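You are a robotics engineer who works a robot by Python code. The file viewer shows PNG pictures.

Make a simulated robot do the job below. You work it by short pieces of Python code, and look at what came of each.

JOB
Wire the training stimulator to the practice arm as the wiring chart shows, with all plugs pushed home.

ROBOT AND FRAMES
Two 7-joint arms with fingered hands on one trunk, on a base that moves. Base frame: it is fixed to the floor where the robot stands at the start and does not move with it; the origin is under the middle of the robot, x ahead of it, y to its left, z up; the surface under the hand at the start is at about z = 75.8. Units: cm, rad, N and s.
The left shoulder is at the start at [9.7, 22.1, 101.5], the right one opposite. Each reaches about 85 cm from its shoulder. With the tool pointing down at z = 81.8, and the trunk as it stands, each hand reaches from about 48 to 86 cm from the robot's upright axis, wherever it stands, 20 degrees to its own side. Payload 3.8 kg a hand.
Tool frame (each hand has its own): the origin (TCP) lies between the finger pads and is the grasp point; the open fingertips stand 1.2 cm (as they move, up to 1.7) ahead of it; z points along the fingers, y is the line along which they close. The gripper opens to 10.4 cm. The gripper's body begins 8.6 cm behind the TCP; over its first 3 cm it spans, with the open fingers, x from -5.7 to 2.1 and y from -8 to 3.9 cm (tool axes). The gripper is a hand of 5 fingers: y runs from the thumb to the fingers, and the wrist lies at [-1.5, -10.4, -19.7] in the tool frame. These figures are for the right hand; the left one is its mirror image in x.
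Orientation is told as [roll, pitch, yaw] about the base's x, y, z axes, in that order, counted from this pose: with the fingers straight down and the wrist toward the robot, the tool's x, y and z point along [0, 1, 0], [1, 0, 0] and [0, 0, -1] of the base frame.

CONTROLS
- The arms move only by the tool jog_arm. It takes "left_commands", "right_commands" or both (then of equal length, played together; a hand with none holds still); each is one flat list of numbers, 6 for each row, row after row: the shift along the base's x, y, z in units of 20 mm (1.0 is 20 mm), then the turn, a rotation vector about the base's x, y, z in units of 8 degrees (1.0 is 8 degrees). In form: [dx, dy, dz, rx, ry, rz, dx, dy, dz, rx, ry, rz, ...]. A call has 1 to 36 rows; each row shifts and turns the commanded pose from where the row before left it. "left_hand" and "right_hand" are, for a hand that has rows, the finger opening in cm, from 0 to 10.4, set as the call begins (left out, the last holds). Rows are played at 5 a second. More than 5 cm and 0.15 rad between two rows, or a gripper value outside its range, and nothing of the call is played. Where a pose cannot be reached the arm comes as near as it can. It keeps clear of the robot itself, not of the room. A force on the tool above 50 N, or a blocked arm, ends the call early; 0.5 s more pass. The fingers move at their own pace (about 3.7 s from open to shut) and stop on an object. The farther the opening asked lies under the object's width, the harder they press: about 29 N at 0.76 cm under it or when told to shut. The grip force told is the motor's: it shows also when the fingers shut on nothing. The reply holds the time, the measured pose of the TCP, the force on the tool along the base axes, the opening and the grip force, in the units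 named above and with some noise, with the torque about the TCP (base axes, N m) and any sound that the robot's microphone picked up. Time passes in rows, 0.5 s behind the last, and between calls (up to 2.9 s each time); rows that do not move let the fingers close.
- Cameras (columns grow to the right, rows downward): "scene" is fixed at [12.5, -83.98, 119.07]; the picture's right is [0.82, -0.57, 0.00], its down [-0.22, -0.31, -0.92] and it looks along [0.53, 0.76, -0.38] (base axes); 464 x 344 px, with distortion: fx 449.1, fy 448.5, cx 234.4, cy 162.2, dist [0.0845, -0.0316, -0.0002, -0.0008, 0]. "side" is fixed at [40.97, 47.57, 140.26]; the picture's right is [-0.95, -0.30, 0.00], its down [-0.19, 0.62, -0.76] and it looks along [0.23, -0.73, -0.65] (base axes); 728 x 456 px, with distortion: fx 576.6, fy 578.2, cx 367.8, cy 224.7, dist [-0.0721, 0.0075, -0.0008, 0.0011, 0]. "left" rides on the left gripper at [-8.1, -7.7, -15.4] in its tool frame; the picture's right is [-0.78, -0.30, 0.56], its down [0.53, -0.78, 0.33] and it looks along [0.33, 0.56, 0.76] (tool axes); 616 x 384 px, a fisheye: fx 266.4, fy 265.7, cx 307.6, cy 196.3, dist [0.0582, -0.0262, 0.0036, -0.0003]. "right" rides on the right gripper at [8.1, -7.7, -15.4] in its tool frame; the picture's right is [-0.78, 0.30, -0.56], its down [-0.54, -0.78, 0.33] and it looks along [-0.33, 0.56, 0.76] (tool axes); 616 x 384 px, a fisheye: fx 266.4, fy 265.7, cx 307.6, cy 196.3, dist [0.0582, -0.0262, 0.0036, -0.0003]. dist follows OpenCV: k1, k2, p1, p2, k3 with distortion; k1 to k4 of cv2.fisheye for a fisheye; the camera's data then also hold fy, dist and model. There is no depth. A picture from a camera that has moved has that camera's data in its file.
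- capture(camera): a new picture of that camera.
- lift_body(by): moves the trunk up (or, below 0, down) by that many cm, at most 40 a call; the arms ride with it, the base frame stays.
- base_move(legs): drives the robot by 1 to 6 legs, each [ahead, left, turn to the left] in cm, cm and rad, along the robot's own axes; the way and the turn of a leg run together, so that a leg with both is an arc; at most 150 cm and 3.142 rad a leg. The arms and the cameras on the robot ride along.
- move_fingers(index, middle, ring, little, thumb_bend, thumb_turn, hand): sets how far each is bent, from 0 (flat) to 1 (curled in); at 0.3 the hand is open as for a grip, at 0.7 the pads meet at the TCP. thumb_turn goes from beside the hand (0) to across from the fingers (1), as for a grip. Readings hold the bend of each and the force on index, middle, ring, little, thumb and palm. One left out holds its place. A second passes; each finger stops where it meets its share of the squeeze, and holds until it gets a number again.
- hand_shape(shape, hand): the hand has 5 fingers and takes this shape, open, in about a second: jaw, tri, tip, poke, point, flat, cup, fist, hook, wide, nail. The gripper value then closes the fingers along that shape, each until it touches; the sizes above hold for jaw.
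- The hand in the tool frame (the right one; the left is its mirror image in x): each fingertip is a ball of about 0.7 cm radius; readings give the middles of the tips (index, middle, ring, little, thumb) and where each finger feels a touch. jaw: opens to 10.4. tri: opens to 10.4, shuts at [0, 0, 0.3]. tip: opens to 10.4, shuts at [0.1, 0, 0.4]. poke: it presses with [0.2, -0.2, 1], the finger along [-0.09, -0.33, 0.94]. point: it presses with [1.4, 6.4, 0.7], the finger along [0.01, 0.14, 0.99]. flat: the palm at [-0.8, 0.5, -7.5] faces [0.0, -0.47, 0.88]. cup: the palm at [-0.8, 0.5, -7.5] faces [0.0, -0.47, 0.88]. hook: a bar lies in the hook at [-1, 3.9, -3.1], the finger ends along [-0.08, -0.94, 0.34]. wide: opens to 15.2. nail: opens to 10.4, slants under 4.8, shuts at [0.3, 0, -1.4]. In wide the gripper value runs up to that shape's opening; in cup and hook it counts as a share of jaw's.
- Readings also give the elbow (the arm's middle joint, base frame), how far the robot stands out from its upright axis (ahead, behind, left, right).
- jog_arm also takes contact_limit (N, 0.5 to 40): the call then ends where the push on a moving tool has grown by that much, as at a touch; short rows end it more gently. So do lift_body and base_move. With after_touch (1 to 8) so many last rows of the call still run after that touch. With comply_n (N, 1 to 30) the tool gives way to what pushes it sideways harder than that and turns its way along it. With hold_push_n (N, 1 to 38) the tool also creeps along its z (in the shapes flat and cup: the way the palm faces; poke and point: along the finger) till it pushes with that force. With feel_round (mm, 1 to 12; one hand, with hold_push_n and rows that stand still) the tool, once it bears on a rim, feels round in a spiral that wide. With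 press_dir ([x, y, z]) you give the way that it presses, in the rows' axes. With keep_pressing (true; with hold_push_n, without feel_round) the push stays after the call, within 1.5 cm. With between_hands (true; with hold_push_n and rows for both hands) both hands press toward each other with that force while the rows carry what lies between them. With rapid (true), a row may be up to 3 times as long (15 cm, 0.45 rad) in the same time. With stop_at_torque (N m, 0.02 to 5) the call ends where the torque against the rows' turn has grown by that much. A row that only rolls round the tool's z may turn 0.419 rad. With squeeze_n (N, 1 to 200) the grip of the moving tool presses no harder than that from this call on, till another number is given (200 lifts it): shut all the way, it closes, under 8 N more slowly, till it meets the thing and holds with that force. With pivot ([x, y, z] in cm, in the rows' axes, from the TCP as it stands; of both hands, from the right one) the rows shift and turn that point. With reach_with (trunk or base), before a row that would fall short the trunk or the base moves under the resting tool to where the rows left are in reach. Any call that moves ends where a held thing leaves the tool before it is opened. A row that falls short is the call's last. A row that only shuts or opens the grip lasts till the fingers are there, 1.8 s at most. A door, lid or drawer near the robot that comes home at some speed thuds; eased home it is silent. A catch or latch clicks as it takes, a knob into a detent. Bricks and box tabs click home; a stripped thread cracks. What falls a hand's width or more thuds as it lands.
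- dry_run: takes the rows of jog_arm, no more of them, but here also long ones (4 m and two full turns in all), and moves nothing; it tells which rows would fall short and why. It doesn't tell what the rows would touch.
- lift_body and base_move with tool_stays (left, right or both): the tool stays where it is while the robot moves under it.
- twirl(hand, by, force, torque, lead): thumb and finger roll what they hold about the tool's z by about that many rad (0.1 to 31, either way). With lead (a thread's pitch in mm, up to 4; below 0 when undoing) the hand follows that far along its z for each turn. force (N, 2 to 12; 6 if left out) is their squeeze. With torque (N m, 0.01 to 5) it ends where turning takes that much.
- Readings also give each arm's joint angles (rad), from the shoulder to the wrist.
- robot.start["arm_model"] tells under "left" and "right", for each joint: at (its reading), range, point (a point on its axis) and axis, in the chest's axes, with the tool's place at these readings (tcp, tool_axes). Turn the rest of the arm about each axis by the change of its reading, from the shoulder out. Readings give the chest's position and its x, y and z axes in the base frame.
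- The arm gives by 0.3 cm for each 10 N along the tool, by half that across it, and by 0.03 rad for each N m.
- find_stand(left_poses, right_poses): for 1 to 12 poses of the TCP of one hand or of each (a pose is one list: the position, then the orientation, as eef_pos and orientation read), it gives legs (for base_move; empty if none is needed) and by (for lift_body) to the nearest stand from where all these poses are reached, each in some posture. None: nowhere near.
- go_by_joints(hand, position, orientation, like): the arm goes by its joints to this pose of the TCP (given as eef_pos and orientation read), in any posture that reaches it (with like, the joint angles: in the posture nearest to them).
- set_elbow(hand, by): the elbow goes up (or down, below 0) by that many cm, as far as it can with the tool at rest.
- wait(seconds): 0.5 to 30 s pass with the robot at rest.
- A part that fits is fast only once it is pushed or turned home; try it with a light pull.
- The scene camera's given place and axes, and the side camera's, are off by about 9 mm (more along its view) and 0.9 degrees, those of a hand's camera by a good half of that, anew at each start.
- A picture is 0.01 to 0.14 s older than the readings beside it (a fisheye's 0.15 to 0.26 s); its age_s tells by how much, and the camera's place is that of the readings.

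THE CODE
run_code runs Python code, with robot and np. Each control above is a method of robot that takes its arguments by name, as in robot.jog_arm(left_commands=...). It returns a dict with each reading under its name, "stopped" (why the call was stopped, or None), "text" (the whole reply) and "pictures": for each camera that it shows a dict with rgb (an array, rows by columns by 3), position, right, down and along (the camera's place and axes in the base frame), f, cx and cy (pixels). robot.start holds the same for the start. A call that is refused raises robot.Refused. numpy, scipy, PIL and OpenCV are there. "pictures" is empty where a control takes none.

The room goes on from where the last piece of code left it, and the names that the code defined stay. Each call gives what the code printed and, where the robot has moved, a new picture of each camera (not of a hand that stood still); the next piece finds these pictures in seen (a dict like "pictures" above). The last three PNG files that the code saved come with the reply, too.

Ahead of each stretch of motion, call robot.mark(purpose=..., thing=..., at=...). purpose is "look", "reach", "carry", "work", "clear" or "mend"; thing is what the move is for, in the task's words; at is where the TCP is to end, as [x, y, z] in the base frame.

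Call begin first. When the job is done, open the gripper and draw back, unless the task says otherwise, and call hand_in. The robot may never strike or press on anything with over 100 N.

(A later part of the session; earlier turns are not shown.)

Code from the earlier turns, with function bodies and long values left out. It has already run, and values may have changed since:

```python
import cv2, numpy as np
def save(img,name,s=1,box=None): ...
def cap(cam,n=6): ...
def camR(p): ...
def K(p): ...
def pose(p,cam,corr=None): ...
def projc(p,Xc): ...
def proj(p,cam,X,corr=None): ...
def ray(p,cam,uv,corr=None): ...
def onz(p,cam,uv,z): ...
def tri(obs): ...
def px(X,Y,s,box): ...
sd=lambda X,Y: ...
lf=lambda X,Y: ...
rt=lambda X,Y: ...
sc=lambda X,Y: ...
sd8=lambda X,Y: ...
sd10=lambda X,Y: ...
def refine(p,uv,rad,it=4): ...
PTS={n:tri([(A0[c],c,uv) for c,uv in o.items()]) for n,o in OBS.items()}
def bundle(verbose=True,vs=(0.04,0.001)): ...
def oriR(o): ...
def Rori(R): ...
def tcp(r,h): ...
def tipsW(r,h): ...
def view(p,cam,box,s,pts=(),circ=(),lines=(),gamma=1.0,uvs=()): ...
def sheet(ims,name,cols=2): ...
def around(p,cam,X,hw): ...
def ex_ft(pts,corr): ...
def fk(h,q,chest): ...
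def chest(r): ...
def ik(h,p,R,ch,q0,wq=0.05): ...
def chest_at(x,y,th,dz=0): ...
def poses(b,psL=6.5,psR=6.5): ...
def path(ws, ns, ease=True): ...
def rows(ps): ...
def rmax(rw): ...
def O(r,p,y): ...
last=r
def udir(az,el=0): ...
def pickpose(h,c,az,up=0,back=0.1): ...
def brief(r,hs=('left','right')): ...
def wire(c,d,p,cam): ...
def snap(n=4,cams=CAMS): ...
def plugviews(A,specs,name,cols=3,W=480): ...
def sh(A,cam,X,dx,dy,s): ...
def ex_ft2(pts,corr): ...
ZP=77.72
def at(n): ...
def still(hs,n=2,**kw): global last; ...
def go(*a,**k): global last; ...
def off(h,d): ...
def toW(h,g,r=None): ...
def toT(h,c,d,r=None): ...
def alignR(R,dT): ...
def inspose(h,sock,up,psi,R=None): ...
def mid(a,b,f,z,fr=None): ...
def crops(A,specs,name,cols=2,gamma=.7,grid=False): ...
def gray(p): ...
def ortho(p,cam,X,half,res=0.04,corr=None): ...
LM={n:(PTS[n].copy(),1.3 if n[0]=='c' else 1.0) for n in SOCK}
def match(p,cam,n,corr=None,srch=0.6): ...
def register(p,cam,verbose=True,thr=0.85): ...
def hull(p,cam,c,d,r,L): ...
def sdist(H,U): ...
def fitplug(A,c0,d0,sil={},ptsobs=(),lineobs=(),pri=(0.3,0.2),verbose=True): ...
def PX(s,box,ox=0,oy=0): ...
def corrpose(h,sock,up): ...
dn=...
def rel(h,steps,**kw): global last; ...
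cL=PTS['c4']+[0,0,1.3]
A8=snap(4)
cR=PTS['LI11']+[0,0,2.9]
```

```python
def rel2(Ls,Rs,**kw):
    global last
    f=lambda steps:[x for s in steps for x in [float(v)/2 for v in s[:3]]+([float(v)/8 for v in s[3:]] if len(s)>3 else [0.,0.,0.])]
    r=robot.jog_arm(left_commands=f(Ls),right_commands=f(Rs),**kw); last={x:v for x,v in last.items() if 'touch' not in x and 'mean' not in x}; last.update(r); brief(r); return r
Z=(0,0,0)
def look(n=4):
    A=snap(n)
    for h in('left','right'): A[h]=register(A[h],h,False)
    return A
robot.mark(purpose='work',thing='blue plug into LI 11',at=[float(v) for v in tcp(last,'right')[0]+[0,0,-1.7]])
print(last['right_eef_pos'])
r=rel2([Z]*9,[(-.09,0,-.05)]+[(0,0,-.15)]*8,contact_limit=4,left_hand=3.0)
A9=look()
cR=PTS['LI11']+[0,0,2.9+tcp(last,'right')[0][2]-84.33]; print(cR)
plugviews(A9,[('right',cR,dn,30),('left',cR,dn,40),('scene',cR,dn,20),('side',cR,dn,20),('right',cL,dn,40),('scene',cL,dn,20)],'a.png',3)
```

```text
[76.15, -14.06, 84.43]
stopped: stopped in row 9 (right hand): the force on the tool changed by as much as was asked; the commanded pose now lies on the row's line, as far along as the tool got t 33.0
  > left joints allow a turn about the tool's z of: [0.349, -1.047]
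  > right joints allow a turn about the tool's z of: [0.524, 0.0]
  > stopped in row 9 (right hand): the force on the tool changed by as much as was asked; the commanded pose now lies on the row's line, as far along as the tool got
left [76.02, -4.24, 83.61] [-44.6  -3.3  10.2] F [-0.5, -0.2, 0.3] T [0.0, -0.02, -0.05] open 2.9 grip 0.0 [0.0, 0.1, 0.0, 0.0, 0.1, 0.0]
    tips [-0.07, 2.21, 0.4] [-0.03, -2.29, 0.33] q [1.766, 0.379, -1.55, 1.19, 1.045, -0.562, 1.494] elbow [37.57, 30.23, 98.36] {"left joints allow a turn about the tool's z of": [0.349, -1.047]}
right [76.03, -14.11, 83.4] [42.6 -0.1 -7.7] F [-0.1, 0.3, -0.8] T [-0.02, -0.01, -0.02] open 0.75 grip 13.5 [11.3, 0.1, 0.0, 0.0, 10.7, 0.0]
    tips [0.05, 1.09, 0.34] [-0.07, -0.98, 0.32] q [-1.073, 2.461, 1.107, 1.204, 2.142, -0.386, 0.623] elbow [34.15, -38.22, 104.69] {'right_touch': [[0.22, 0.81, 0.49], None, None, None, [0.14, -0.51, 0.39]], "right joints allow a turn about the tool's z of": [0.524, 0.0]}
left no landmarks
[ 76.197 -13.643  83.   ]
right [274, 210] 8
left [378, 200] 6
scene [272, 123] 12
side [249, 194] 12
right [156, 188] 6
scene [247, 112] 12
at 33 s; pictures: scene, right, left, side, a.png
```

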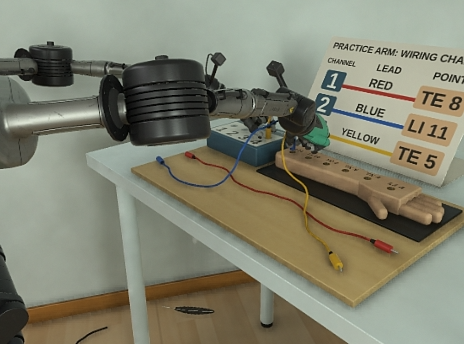

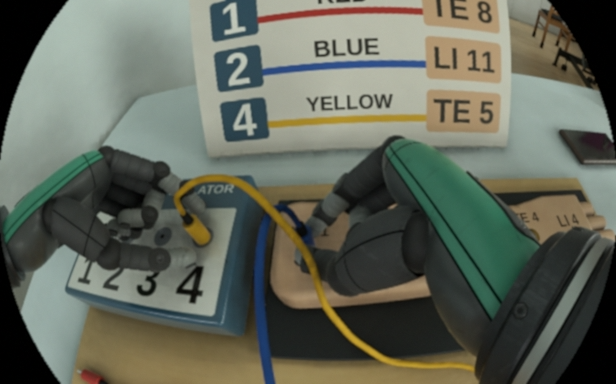

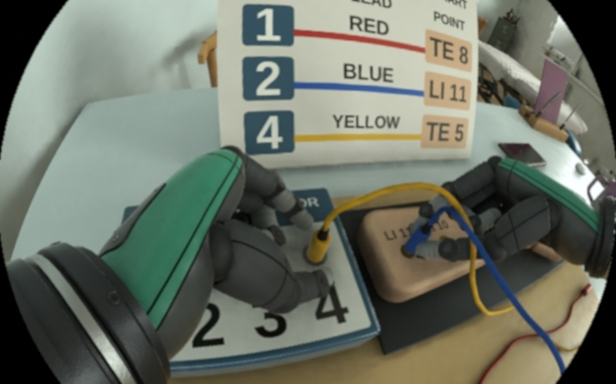

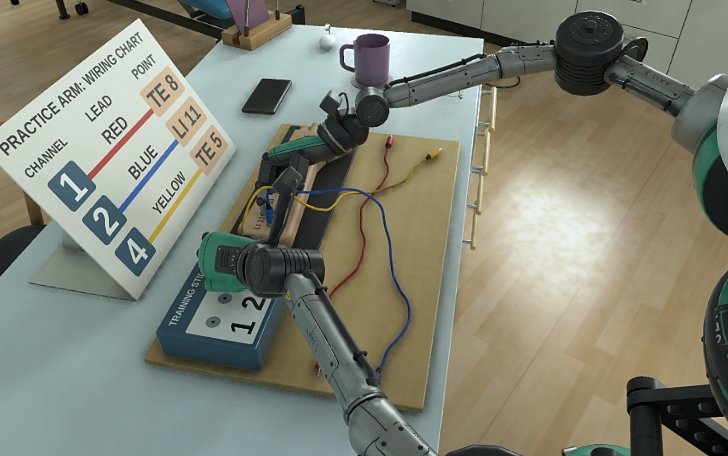

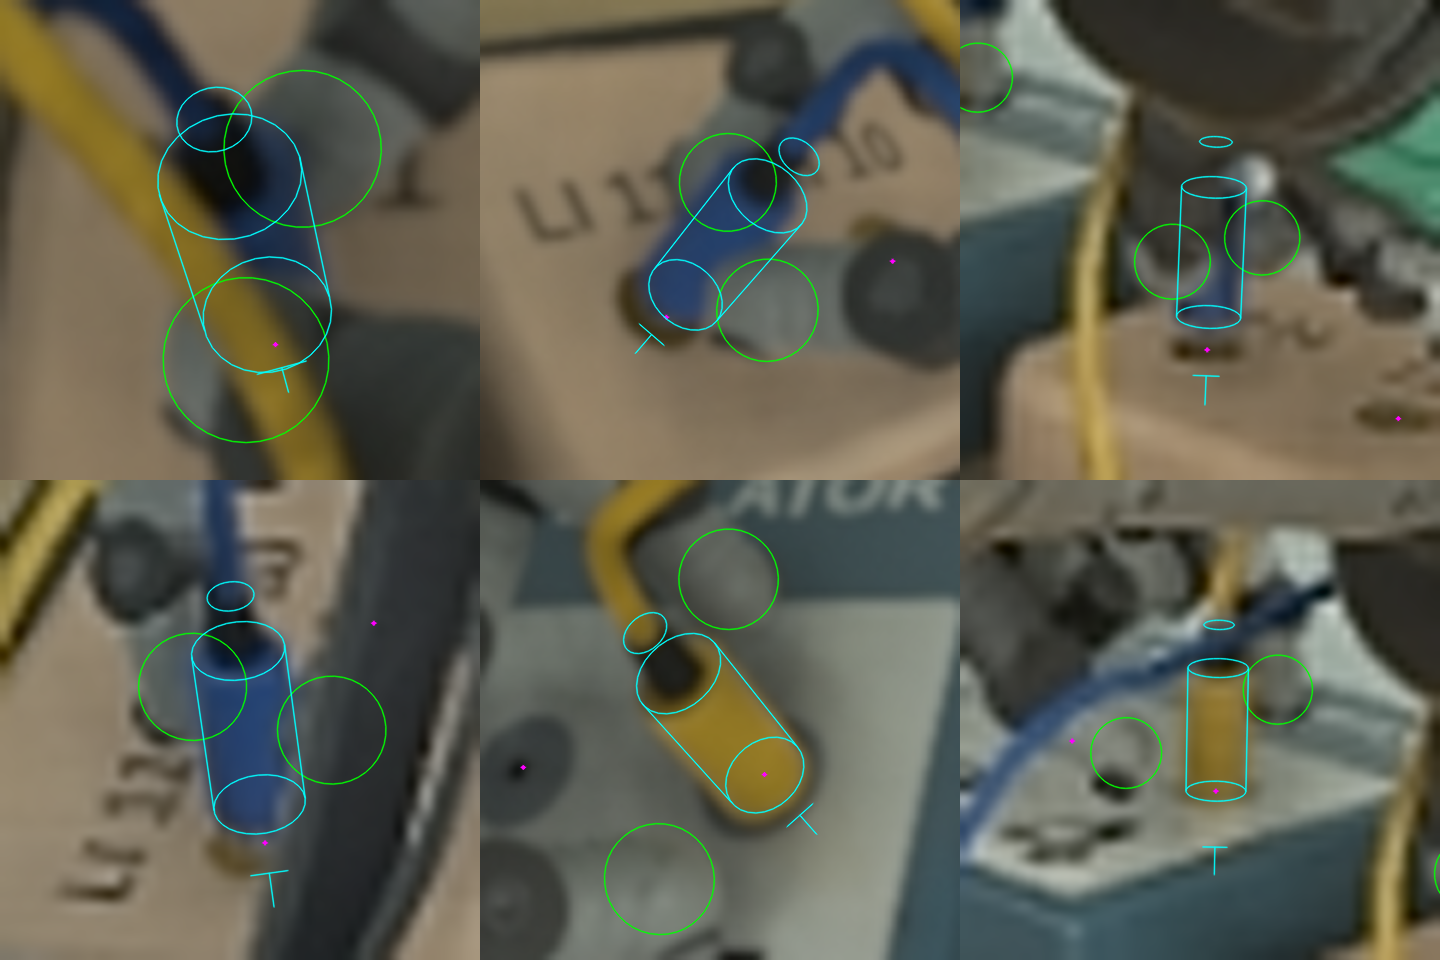

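```python
t=robot.dry_run(right_commands=[0,0,-.09,0,0,0]*12)['text']; print(t)
if 'every row is in reach' in t:
    r=rel('right',[(0,0,-.175)]*12,contact_limit=15,squeeze_n=22)
    A9=look()
    cR=PTS['LI11']+[0,0,1.3]
    plugviews(A9,[('right',cR,dn,30),('left',cR,dn,40),('scene',cR,dn,20),('side',cR,dn,20)],'a.png',2)
```

```text
every row is in reach
right fingertips at the last pose, as now bent (base frame): [[77.2, -13.9, 81.1], [75.1, -18.6, 85.1], [74.8, -20.2, 84.4], [74.5, -21.4, 84.0], [75.2, -13.9, 81.0]]
stopped: stopped in row 12 (right hand): the force on the tool changed by as much as was asked; the commanded pose now lies on the row's line, as far along as the tool got t 36.2
  > right joints allow a turn about the tool's z of: [0.524, 0.0]
  > heard: snap
  > stopped in row 12 (right hand): the force on the tool changed by as much as was asked; the commanded pose now lies on the row's line, as far along as the tool got
right [76.27, -14.28, 82.44] [42.9 -0.7 -7.9] F [-2.3, -1.1, 3.4] T [0.0, 0.02, 0.03] open 0.71 grip 22.2 [18.4, 0.1, 0.1, 0.1, 20.7, 0.1]
    tips [0.08, 1.04, 0.51] [0.05, -0.93, 0.19] q [-1.1, 2.459, 1.115, 1.199, 2.142, -0.358, 0.609] elbow [33.71, -38.28, 103.79] {'right_touch': [[0.16, 0.68, 0.5], None, None, None, [0.2, -0.5, 0.44]], "right joints allow a turn about the tool's z of": [0.524, 0.0]}
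left no landmarks
right [272, 210] 8
left [374, 206] 6
scene [272, 126] 12
side [249, 197] 12
at 36 s; pictures: scene, right, side, a.png
```

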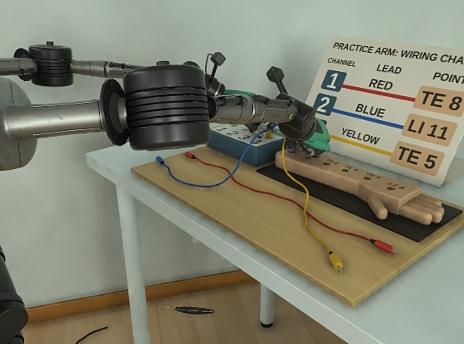

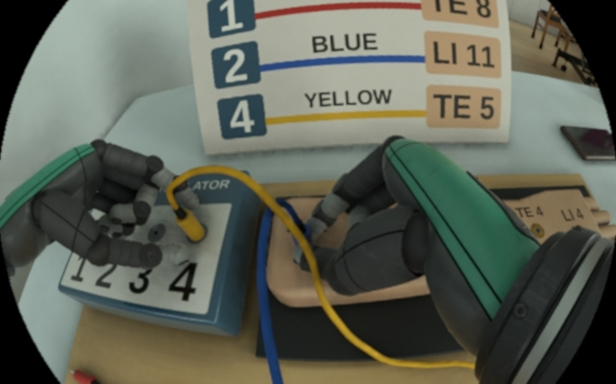

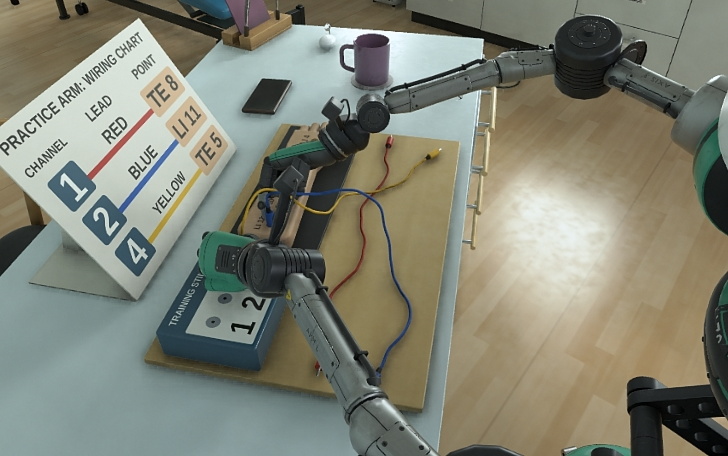

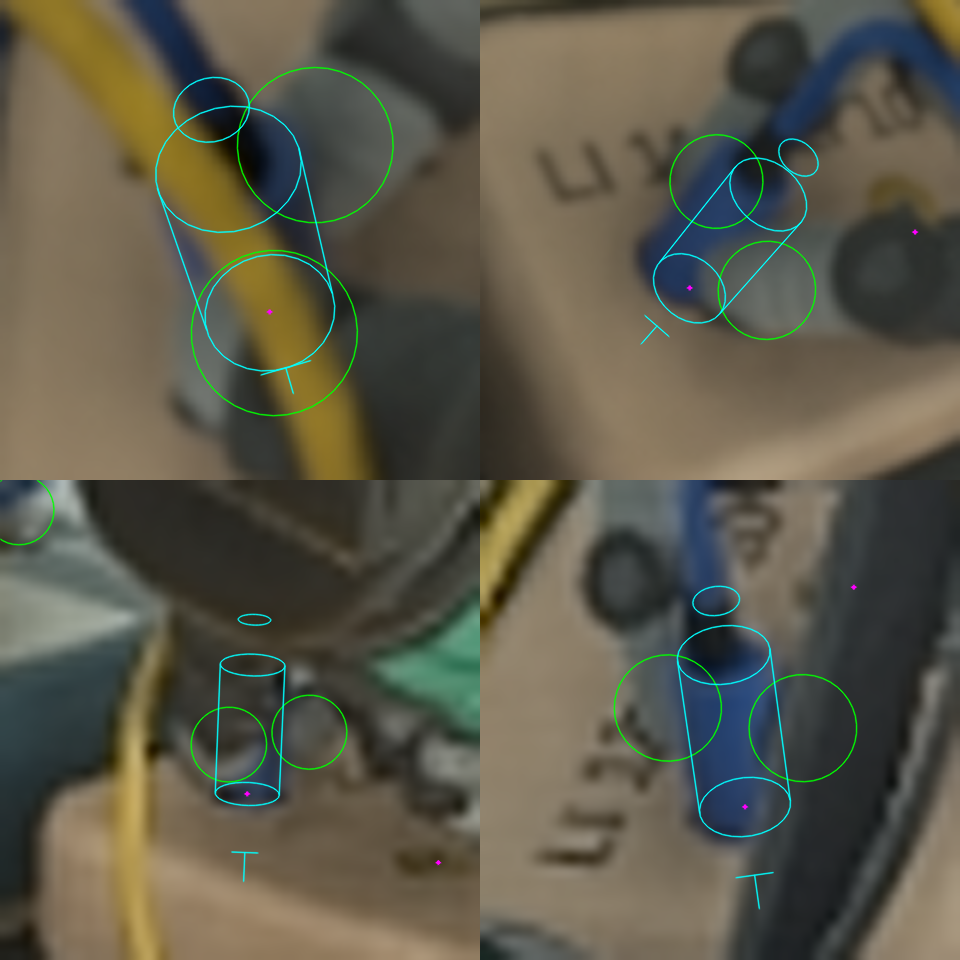

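```python
r=rel('right',[(-.05,0,.25),(-.03,0,.2),(0,0,.1),Z,Z])
A9=look()
def lmcheck(A,cam='side'):
    o={}
    for n in LM:
        uv,q=match(A[cam],cam,n)
        if q>.9: o[n]=(onz(A[cam],cam,uv,LM[n][0][2])[0]-LM[n][0])[:2].round(2).tolist()
    print(cam,o)
lmcheck(A9)
plugviews(A9,[('right',cR,dn,30),('left',cR,dn,40),('scene',cR,dn,20),('side',cR,dn,20)],'a.png',2)
save(A9['side']['rgb'],'b.png',5,(200,100,470,400))
save(A9['scene']['rgb'],'c.png',5,(140,60,420,290))
```

```text
stopped: None t 37.3
  > right joints allow a turn about the tool's z of: [0.524, 0.0]
right [76.1, -14.21, 82.61] [42.6  0.1 -8.1] F [0.9, -1.2, -4.3] T [-0.03, 0.0, -0.01] open 0.64 grip 22.0 [19.7, 0.0, 0.1, 0.0, 16.6, 0.0]
    tips [0.03, 1.13, 0.39] [-0.05, -0.92, 0.22] q [-1.084, 2.461, 1.101, 1.208, 2.136, -0.37, 0.63] elbow [33.7, -38.28, 104.36] {'right_mean force': [1.7, -1.08, -3.15], 'right_touch': [[0.25, 0.74, 0.47], None, None, None, [0.13, -0.39, 0.41]], "right joints allow a turn about the tool's z of": [0.524, 0.0]}
left no landmarks
side {'c1': [-0.02, -0.01], 'c2': [-0.02, 0.02], 'dc1': [-0.01, 0.01], 'tc2': [-0.0, 0.01]}
right [273, 209] 8
left [374, 205] 6
scene [272, 126] 12
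side [249, 197] 12
at 37 s; pictures: scene, side, a.png, b.png, c.png
```

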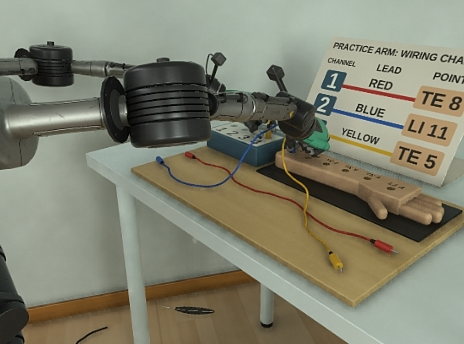

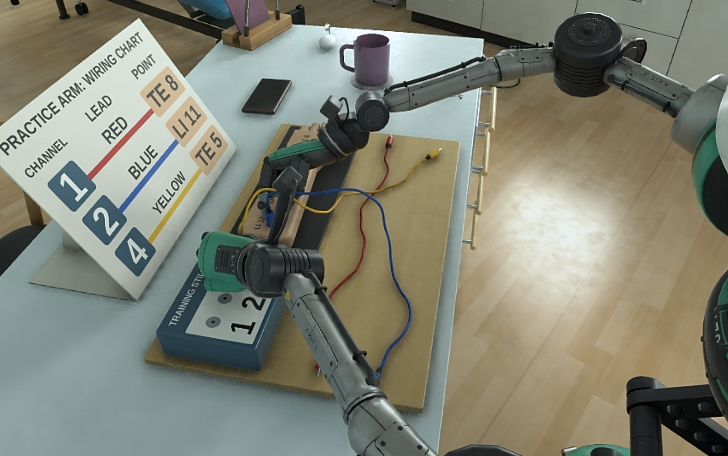

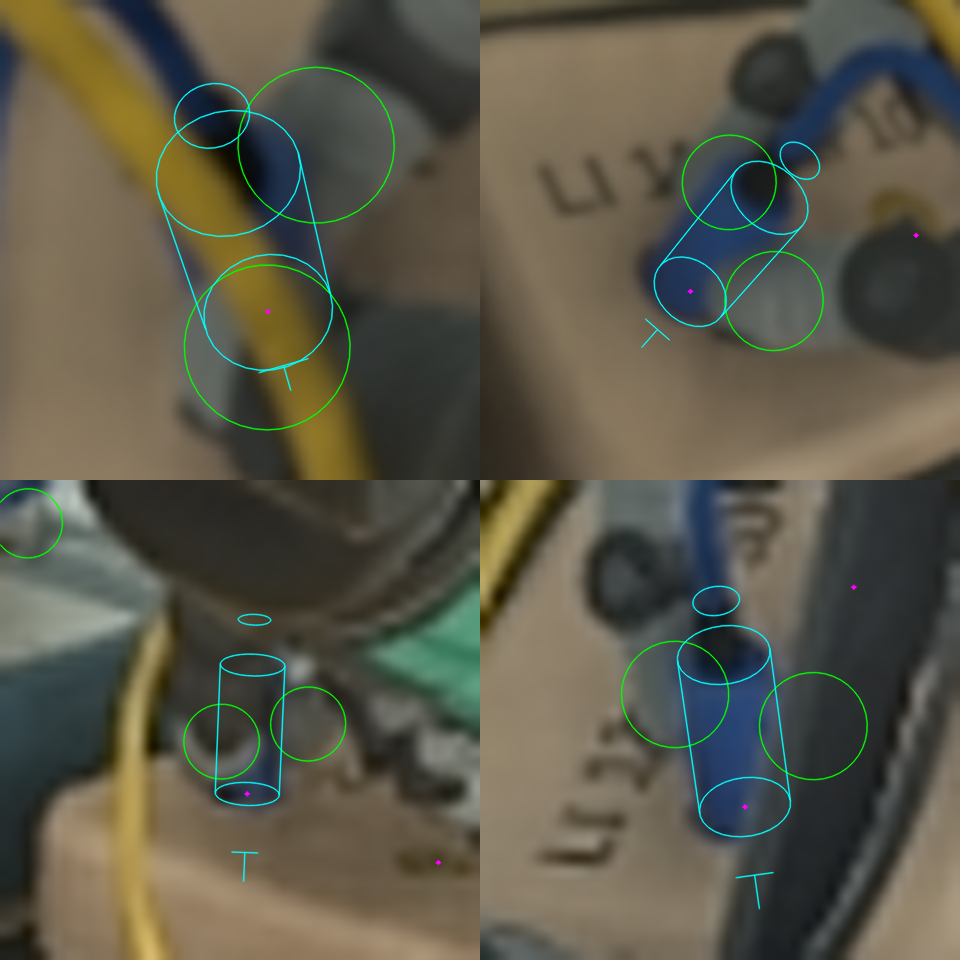

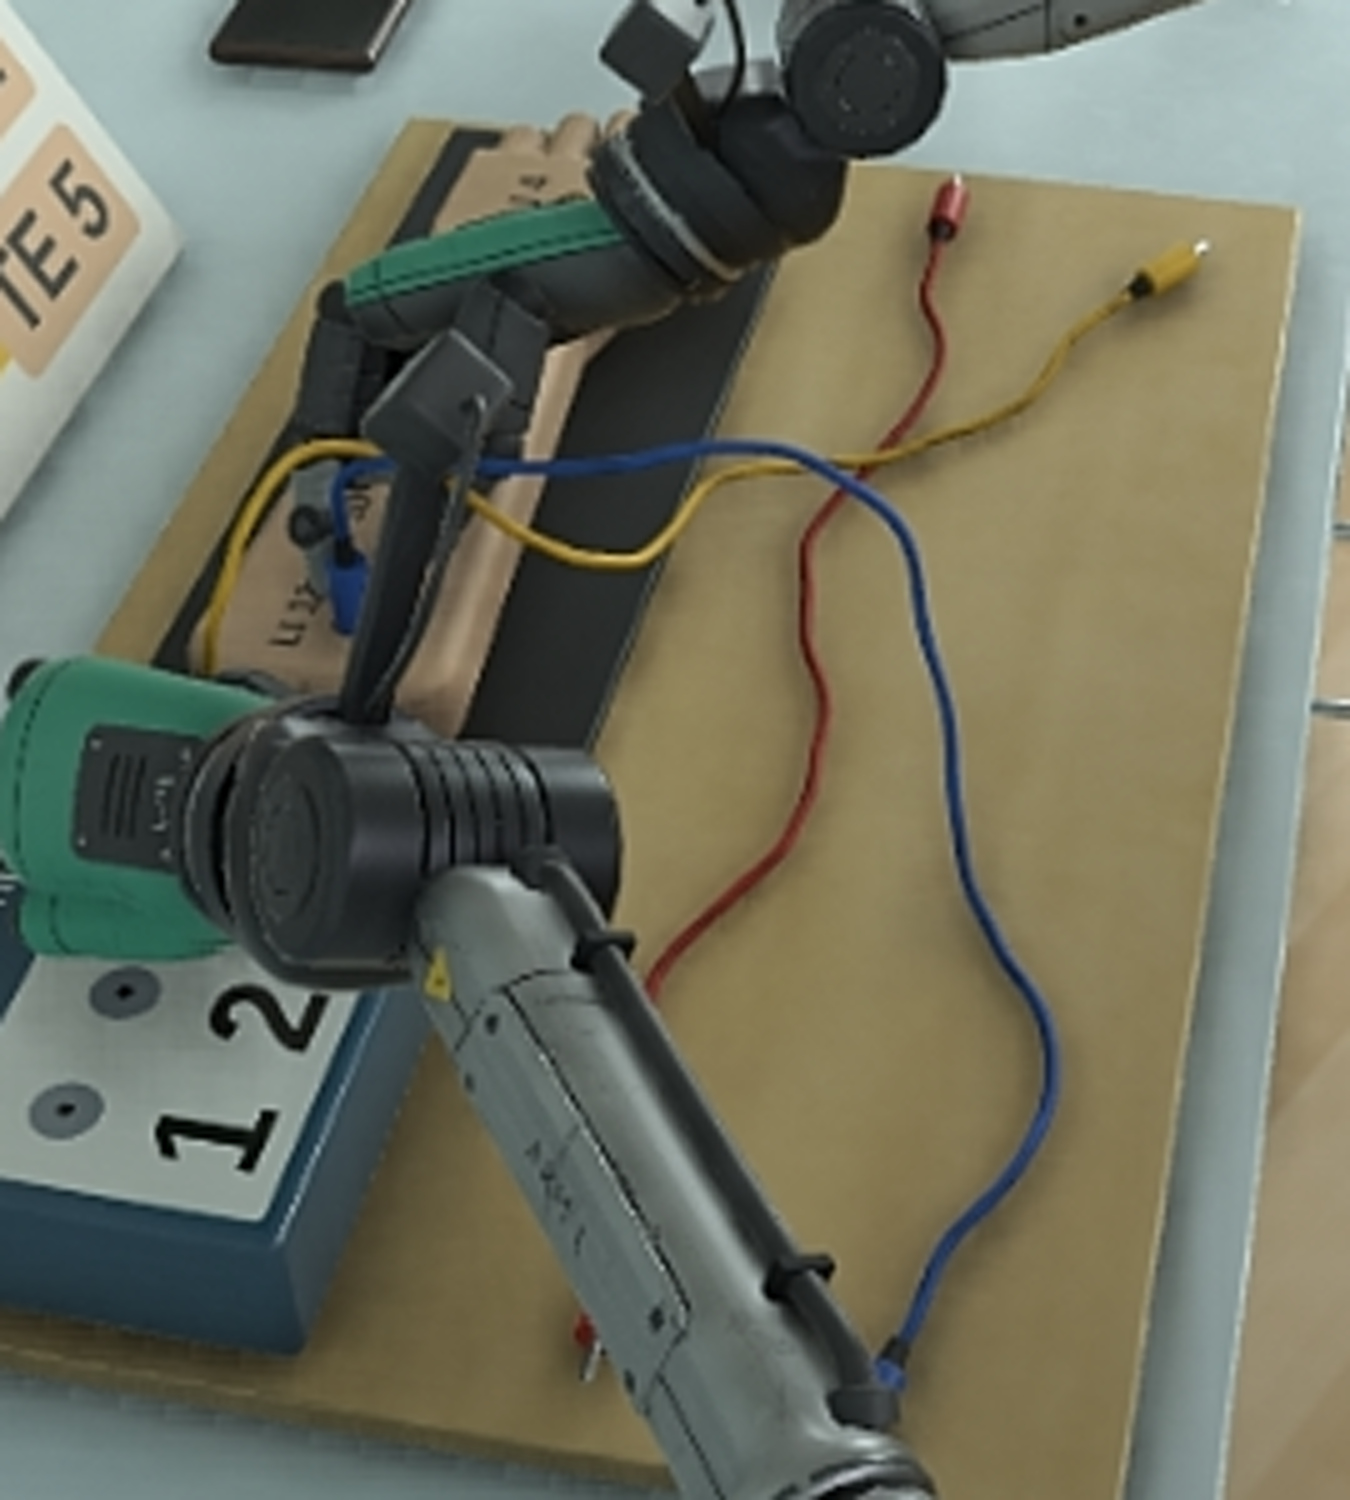

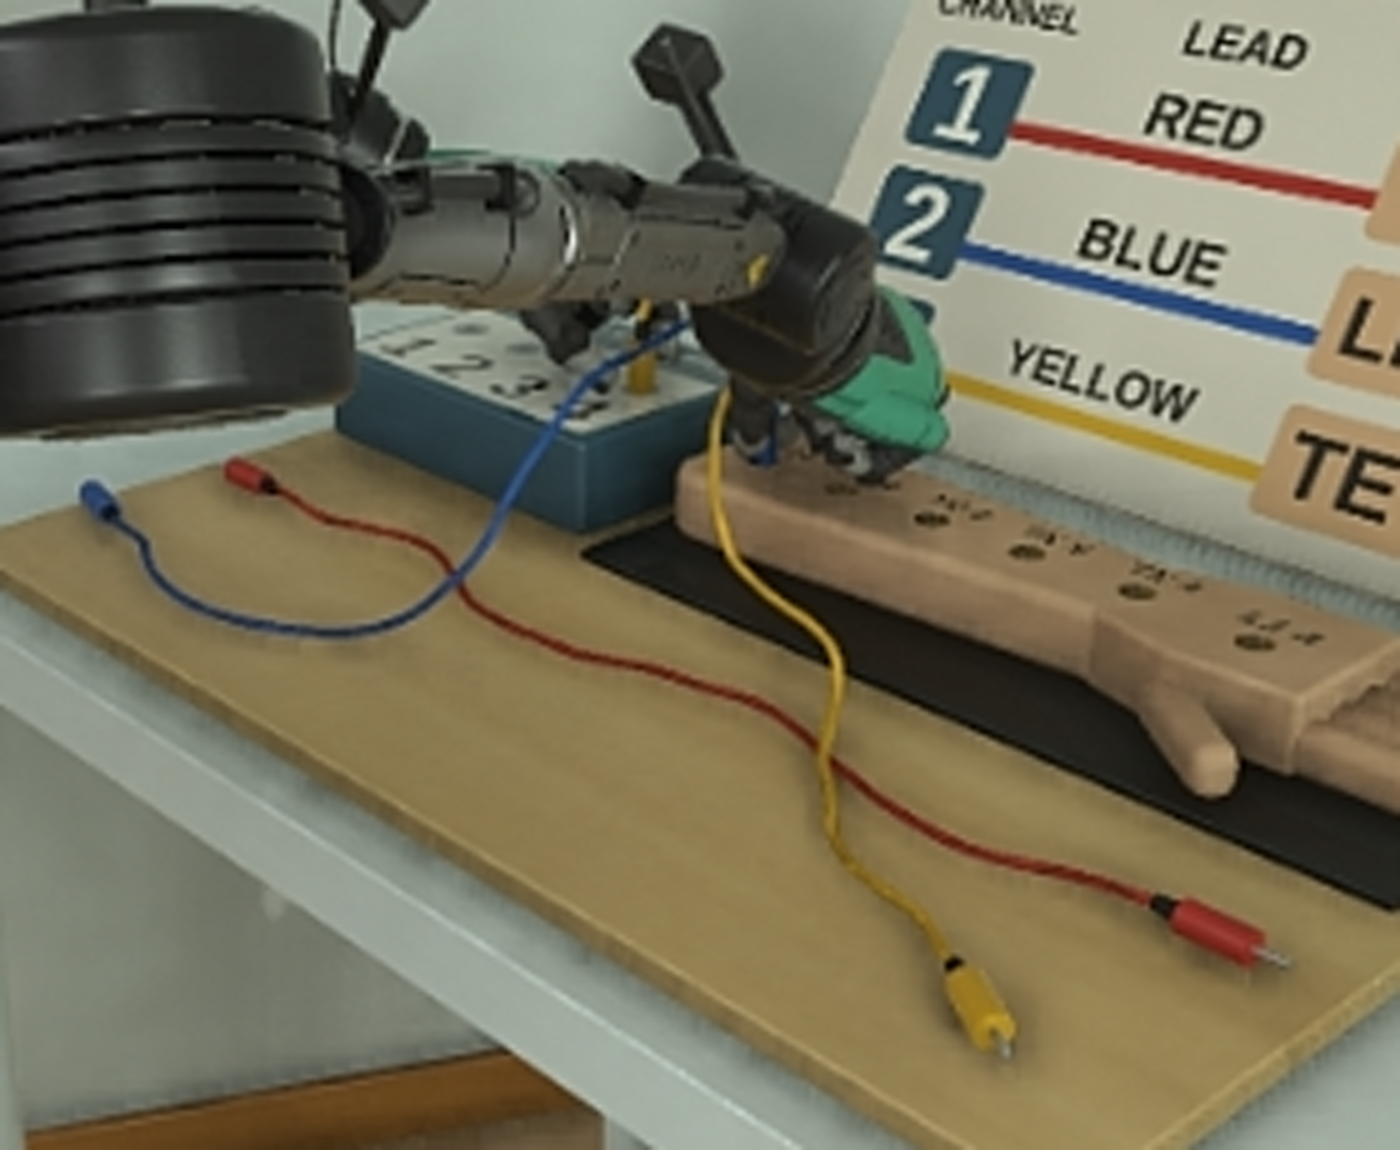

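```python
ZC=77.62
bL=onz(A9['scene'],'scene',px(98,501,5,(140,60)),77.78)[0]; sr=onz(A9['side'],'side',[px(893,1364,5,(200,100)),px(899,1340,5,(200,100))],77.78); print(bL,sr,onz(A9['scene'],'scene',px(107,511,5,(140,60)),77.78))
az=88; bL=np.r_[(sr[0]+udir(az)*1.3)[:2],ZP]; print(bL)
L1=[off('left',[0,0,0]),off('left',[-.4,2.0,1.6]),off('left',[-1.5,5.5,6])]
R1=[off('right',[0.05,0,-.2]),off('right',[0,-2.2,1.0]),off('right',[0,-7,5.5])]
def planreach(Ls,Rs,Le,Re):
    return [mid(Ls,Le,.5,89.5),Le],[mid(Rs,Re,.5,88.5),Re]
Le=pickpose('left',bL,az,3.5); Re=pickpose('right',at('rR'),-83.5,3.5)
Lw,Rw=planreach(L1[-1],R1[-1],Le,Re)
if go(L1+Lw,R1+Rw,[3,2,3,8,8],dry=True,ease=False):
    robot.mark(purpose='clear',thing='plugs in channel 4 and LI 11',at=[float(v) for v in R1[-1][0]])
    r=go(L1,R1,[3,2,4],ease=False,right_hand=3.0)
    robot.mark(purpose='reach',thing='blue plug (left hand) and red plug (right hand)',at=[float(v) for v in Le[0]-[0,0,3.5]])
    r=go(Lw,Rw,[8,8])
    B2=snap(6)
    plugviews(B2,[('left',bL,udir(az),40),('side',bL,udir(az),30),('scene',bL,udir(az),20),('right',at('rR'),udir(-83.5),40),('side',at('rR'),udir(-83.5),20),('scene',at('rR'),udir(-83.5),30)],'a.png',3)
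```

```text
[52.856  7.223 77.78 ] [[52.549  5.658 77.78 ]
 [52.613  4.899 77.78 ]] [[52.65   5.843 77.78 ]]
[52.594  6.957 77.72 ]
{'left_commands': (24, np.float64(2.33), np.float64(0.101)), 'right_commands': (24, np.float64(2.57), np.float64(0.1))}
every row is in reach
left fingertips at the last pose, as now bent (base frame): [[54.7, 7.0, 81.2], [52.0, 3.9, 85.3], [51.7, 4.4, 87.1], [51.6, 4.7, 88.4], [50.2, 7.1, 81.3]]
right fingertips at the last pose, as now bent (base frame): [[67.0, -46.8, 81.3], [65.1, -42.9, 86.2], [65.1, -43.6, 87.8], [65.1, -44.1, 89.1], [65.1, -47.0, 81.5]]
stopped: None t 40.2
  > left joints allow a turn about the tool's z of: [0.349, -1.396]
  > right joints allow a turn about the tool's z of: [0.873, -0.175]
left [74.47, 1.21, 89.72] [-44.6  -3.3  10.3] F [0.2, -0.9, -0.2] T [0.01, -0.04, 0.02] open 2.89 grip 0.0 [0.1, 0.0, 0.0, 0.0, 0.0, 0.1]
    tips [-0.07, 2.21, 0.4] [-0.03, -2.29, 0.33] q [1.85, 0.567, -1.508, 1.367, 1.178, -0.648, 1.401] elbow [36.02, 35.25, 100.99] {"left joints allow a turn about the tool's z of": [0.349, -1.396]}
right [75.94, -21.03, 88.16] [42.6 -0.1 -8.1] F [0.3, -0.2, 0.4] T [0.0, -0.01, 0.05] open 3.11 grip 0.0 [0.0, 0.0, 0.1, 0.2, 0.0, 0.0]
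    tips [0.01, 2.18, 0.45] [-0.05, -2.27, 0.32] q [-1.051, 2.335, 1.216, 1.157, 2.215, -0.565, 0.457] elbow [31.58, -40.9, 105.21] {"right joints allow a turn about the tool's z of": [0.873, -0.175]}
stopped: None t 44.0
  > left joints allow a turn about the tool's z of: [2.618, -1.047]
  > right joints allow a turn about the tool's z of: [1.571, -1.571]
left [52.64, 6.59, 81.42] [47.8 -0.2 -2. ] F [-0.3, -0.1, -0.3] T [0.02, 0.02, 0.0] open 2.89 grip 0.1 [0.0, 0.1, 0.0, 0.0, 0.0, 0.1]
    tips [-0.07, 2.21, 0.4] [-0.03, -2.29, 0.33] q [2.176, 0.133, -2.002, 1.792, 1.07, -1.855, 1.276] elbow [37.9, 23.57, 108.97] {"left joints allow a turn about the tool's z of": [2.618, -1.047]}
right [65.93, -47.01, 81.53] [-48.1   0.1   6.4] F [-0.3, 0.7, -0.6] T [-0.01, 0.01, 0.01] open 3.11 grip 0.1 [0.1, 0.1, 0.0, 0.1, 0.0, 0.0]
    tips [0.01, 2.18, 0.45] [-0.05, -2.27, 0.32] q [-0.6, 2.251, 0.485, 1.653, 0.75, -0.92, 0.768] elbow [26.6, -43.83, 111.48] {"right joints allow a turn about the tool's z of": [1.571, -1.571]}
left [314, 197] 6
side [344, 350] 8
scene [138, 140] 12
right [219, 187] 6
side [369, 121] 12
scene [353, 216] 8
at 44 s; pictures: scene, right, left, side, a.png
```

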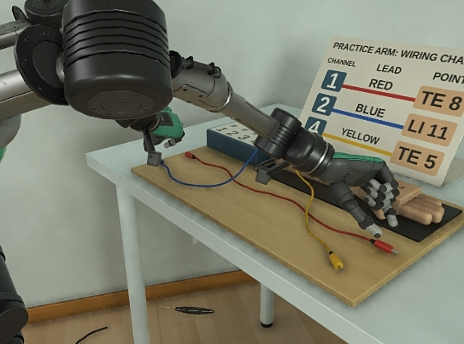

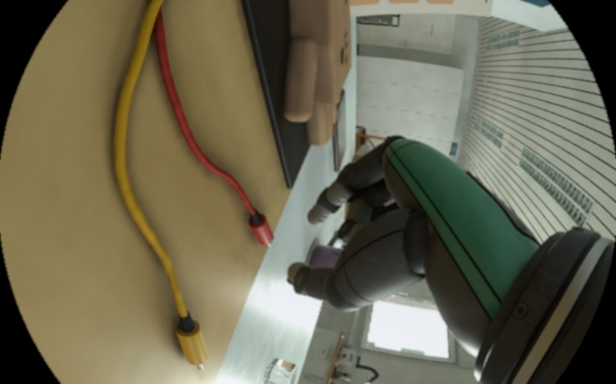

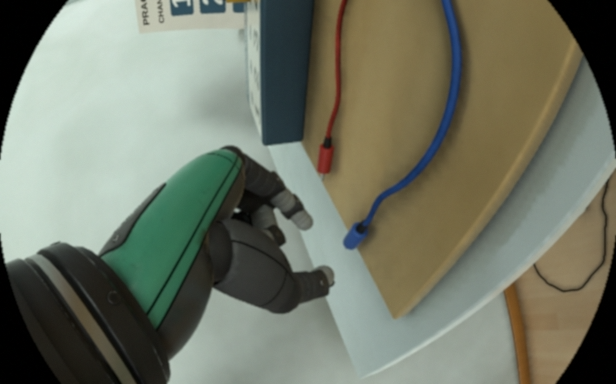

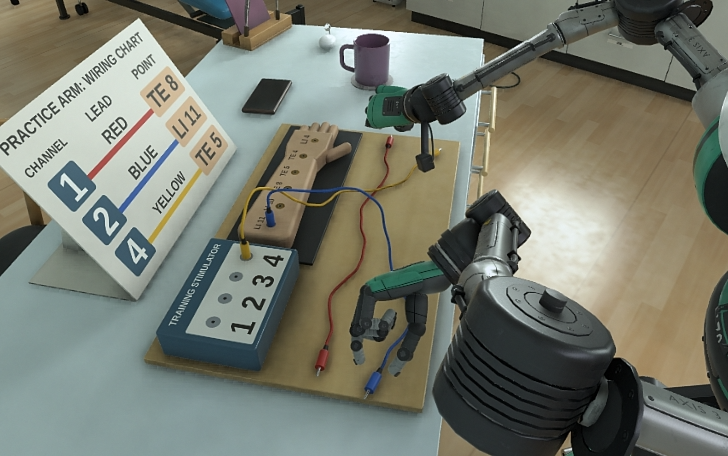

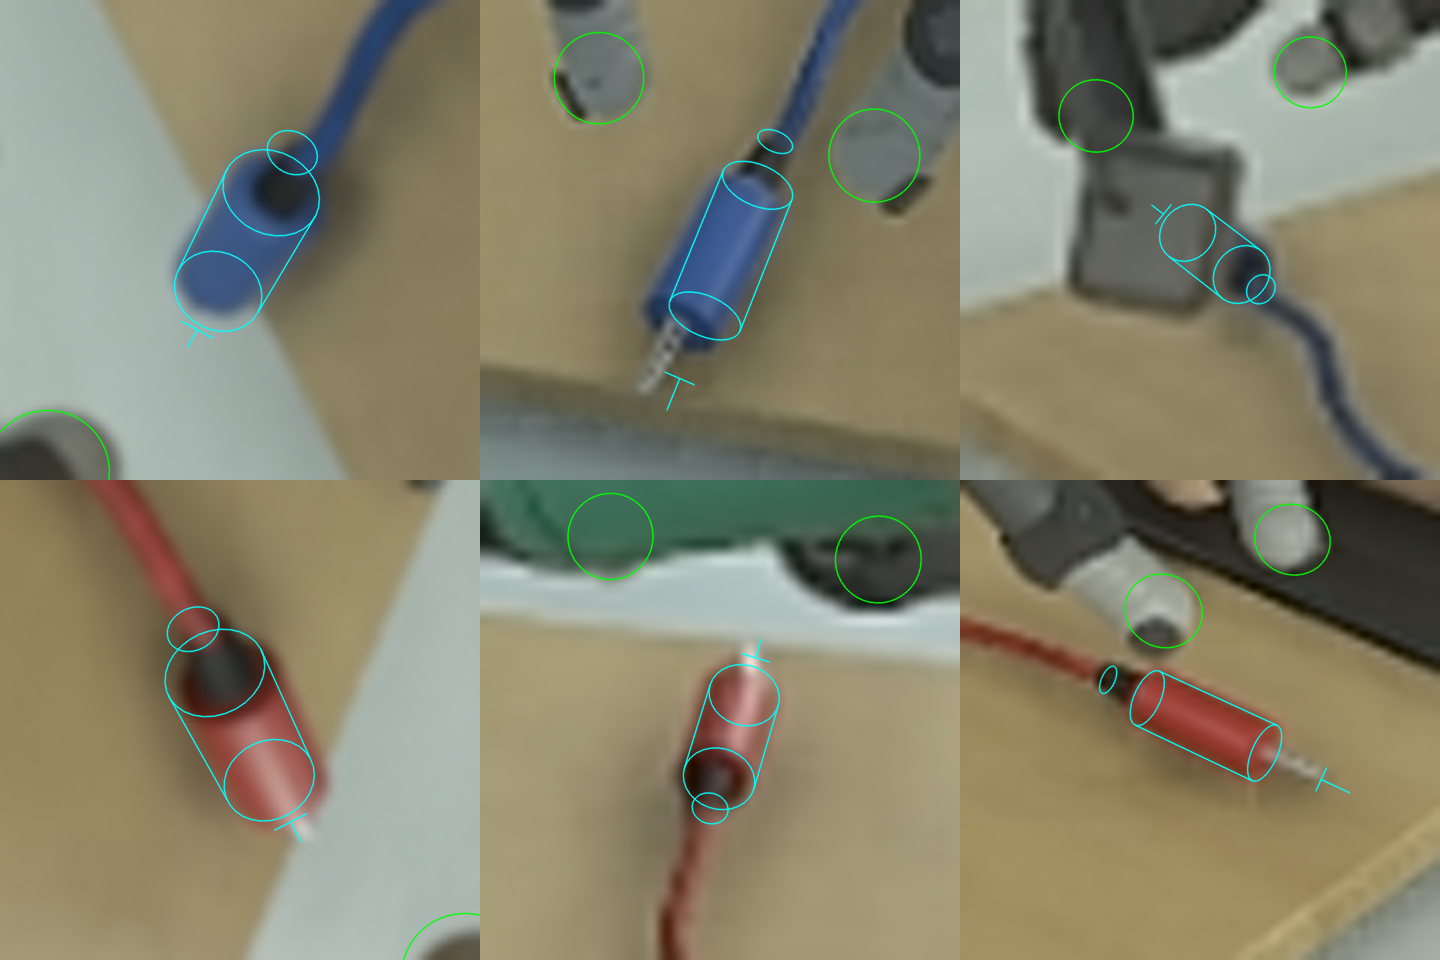

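```python
lmcheck(B2)
X=onz(B2['side'],'side',PX(8,(344,350),480)((645,390),(680,325),(755,193),(785,143)),77.76); d=X[0]+X[1]-X[2]-X[3]
az=np.degrees(np.arctan2(d[1],d[0])); bL=(X[1]+X[2])/2; ZP=77.75; bL[2]=ZP; print(X,az,bL)
Lw=[pickpose('left',bL,az,1.6,.15),pickpose('left',bL,az,0,.15)]; Rw=[pickpose('right',at('rR'),-83.5,1.6,.15),pickpose('right',at('rR'),-83.5,0,.15)]
if go(Lw,Rw,[3,4],dry=True):
    r=go(Lw,Rw,[3,4],left_hand=2.4,right_hand=2.4,contact_limit=4); print(Lw[-1][0],Rw[-1][0])
    B3=snap(4); r3=dict(last)
    print(tipsW(last,'left')[[0,4]],tipsW(last,'right')[[0,4]])
    plugviews(B3,[('left',bL,udir(az),48),('right',at('rR'),udir(-83.5),48),('side',bL,udir(az),40),('scene',at('rR'),udir(-83.5),40)],'a.png',2)
```

```text
side {'c1': [-0.0, -0.0], 'c2': [-0.01, -0.0], 'c3': [0.0, -0.01], 'LI10': [-0.01, 0.01], 'TE5': [-0.0, 0.01], 'TE4': [-0.01, 0.01], 'LI4': [-0.0, 0.01], 'dc1': [-0.0, 0.0], 'dc2': [-0.0, -0.0], 'dc3': [-0.0, 0.0], 'dc4': [-0.0, -0.0], 'tTE5': [0.0, 0.01], 'tTE4': [-0.0, 0.0], 'tLI4': [-0.0, 0.01], 'tc2': [0.0, 0.0], 'tc3': [0.0, 0.0], 'tc4': [-0.0, 0.0]}
[[53.118  9.846 77.76 ]
 [52.948  8.562 77.76 ]
 [52.528  5.844 77.76 ]
 [52.339  4.772 77.76 ]] 81.25573167298656 [52.738  7.203 77.75 ]
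{'left_commands': (7, np.float64(0.67), np.float64(0.047)), 'right_commands': (7, np.float64(0.71), np.float64(0.001))}
every row is in reach
left fingertips at the last pose, as now bent (base frame): [[54.9, 6.8, 77.7], [51.8, 4.0, 81.8], [51.6, 4.5, 83.5], [51.6, 4.8, 84.9], [50.4, 7.4, 77.8]]
right fingertips at the last pose, as now bent (base frame): [[68.2, -46.7, 77.8], [65.2, -43.8, 81.9], [65.0, -44.4, 83.6], [64.9, -44.6, 84.9], [63.7, -47.2, 77.8]]
stopped: None t 45.9
  > left joints allow a turn about the tool's z of: [2.793, -1.047]
  > right joints allow a turn about the tool's z of: [1.396, -1.571]
left [52.64, 6.73, 78.05] [48.3  0.3 -8.7] F [-0.8, -0.1, 2.0] T [-0.01, -0.04, -0.04] open 2.42 grip 0.0 [1.0, 0.1, 0.0, 0.1, 0.1, 0.0]
    tips [-0.02, 1.84, 0.38] [0.02, -1.94, 0.3] q [2.136, 0.15, -2.063, 1.854, 0.963, -1.773, 1.272] elbow [38.25, 23.63, 107.93] {'left_touch': [[-0.34, 1.95, 1.21], None, None, None, None], "left joints allow a turn about the tool's z of": [2.793, -1.047]}
right [65.95, -46.69, 78.02] [-48.1   0.1   6.4] F [-0.1, 0.1, 0.0] T [0.0, 0.0, 0.04] open 2.39 grip 0.0 [0.0, 0.1, 0.0, 0.0, 0.0, 0.1]
    tips [-0.05, 1.87, 0.38] [-0.08, -2.04, 0.28] q [-0.693, 2.272, 0.492, 1.628, 0.682, -0.908, 0.86] elbow [27.61, -43.67, 109.7] {"right joints allow a turn about the tool's z of": [1.396, -1.571]}
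[52.676  6.798 77.984] [ 65.936 -46.767  77.984]
[[54.498  6.721 77.771]
 [50.757  7.257 77.877]] [[ 67.843 -46.797  77.801]
 [ 63.951 -47.176  77.894]]
left [264, 196] 5
right [257, 192] 5
side [333, 341] 6
scene [343, 205] 6
at 46 s; pictures: scene, right, left, side, a.png
```

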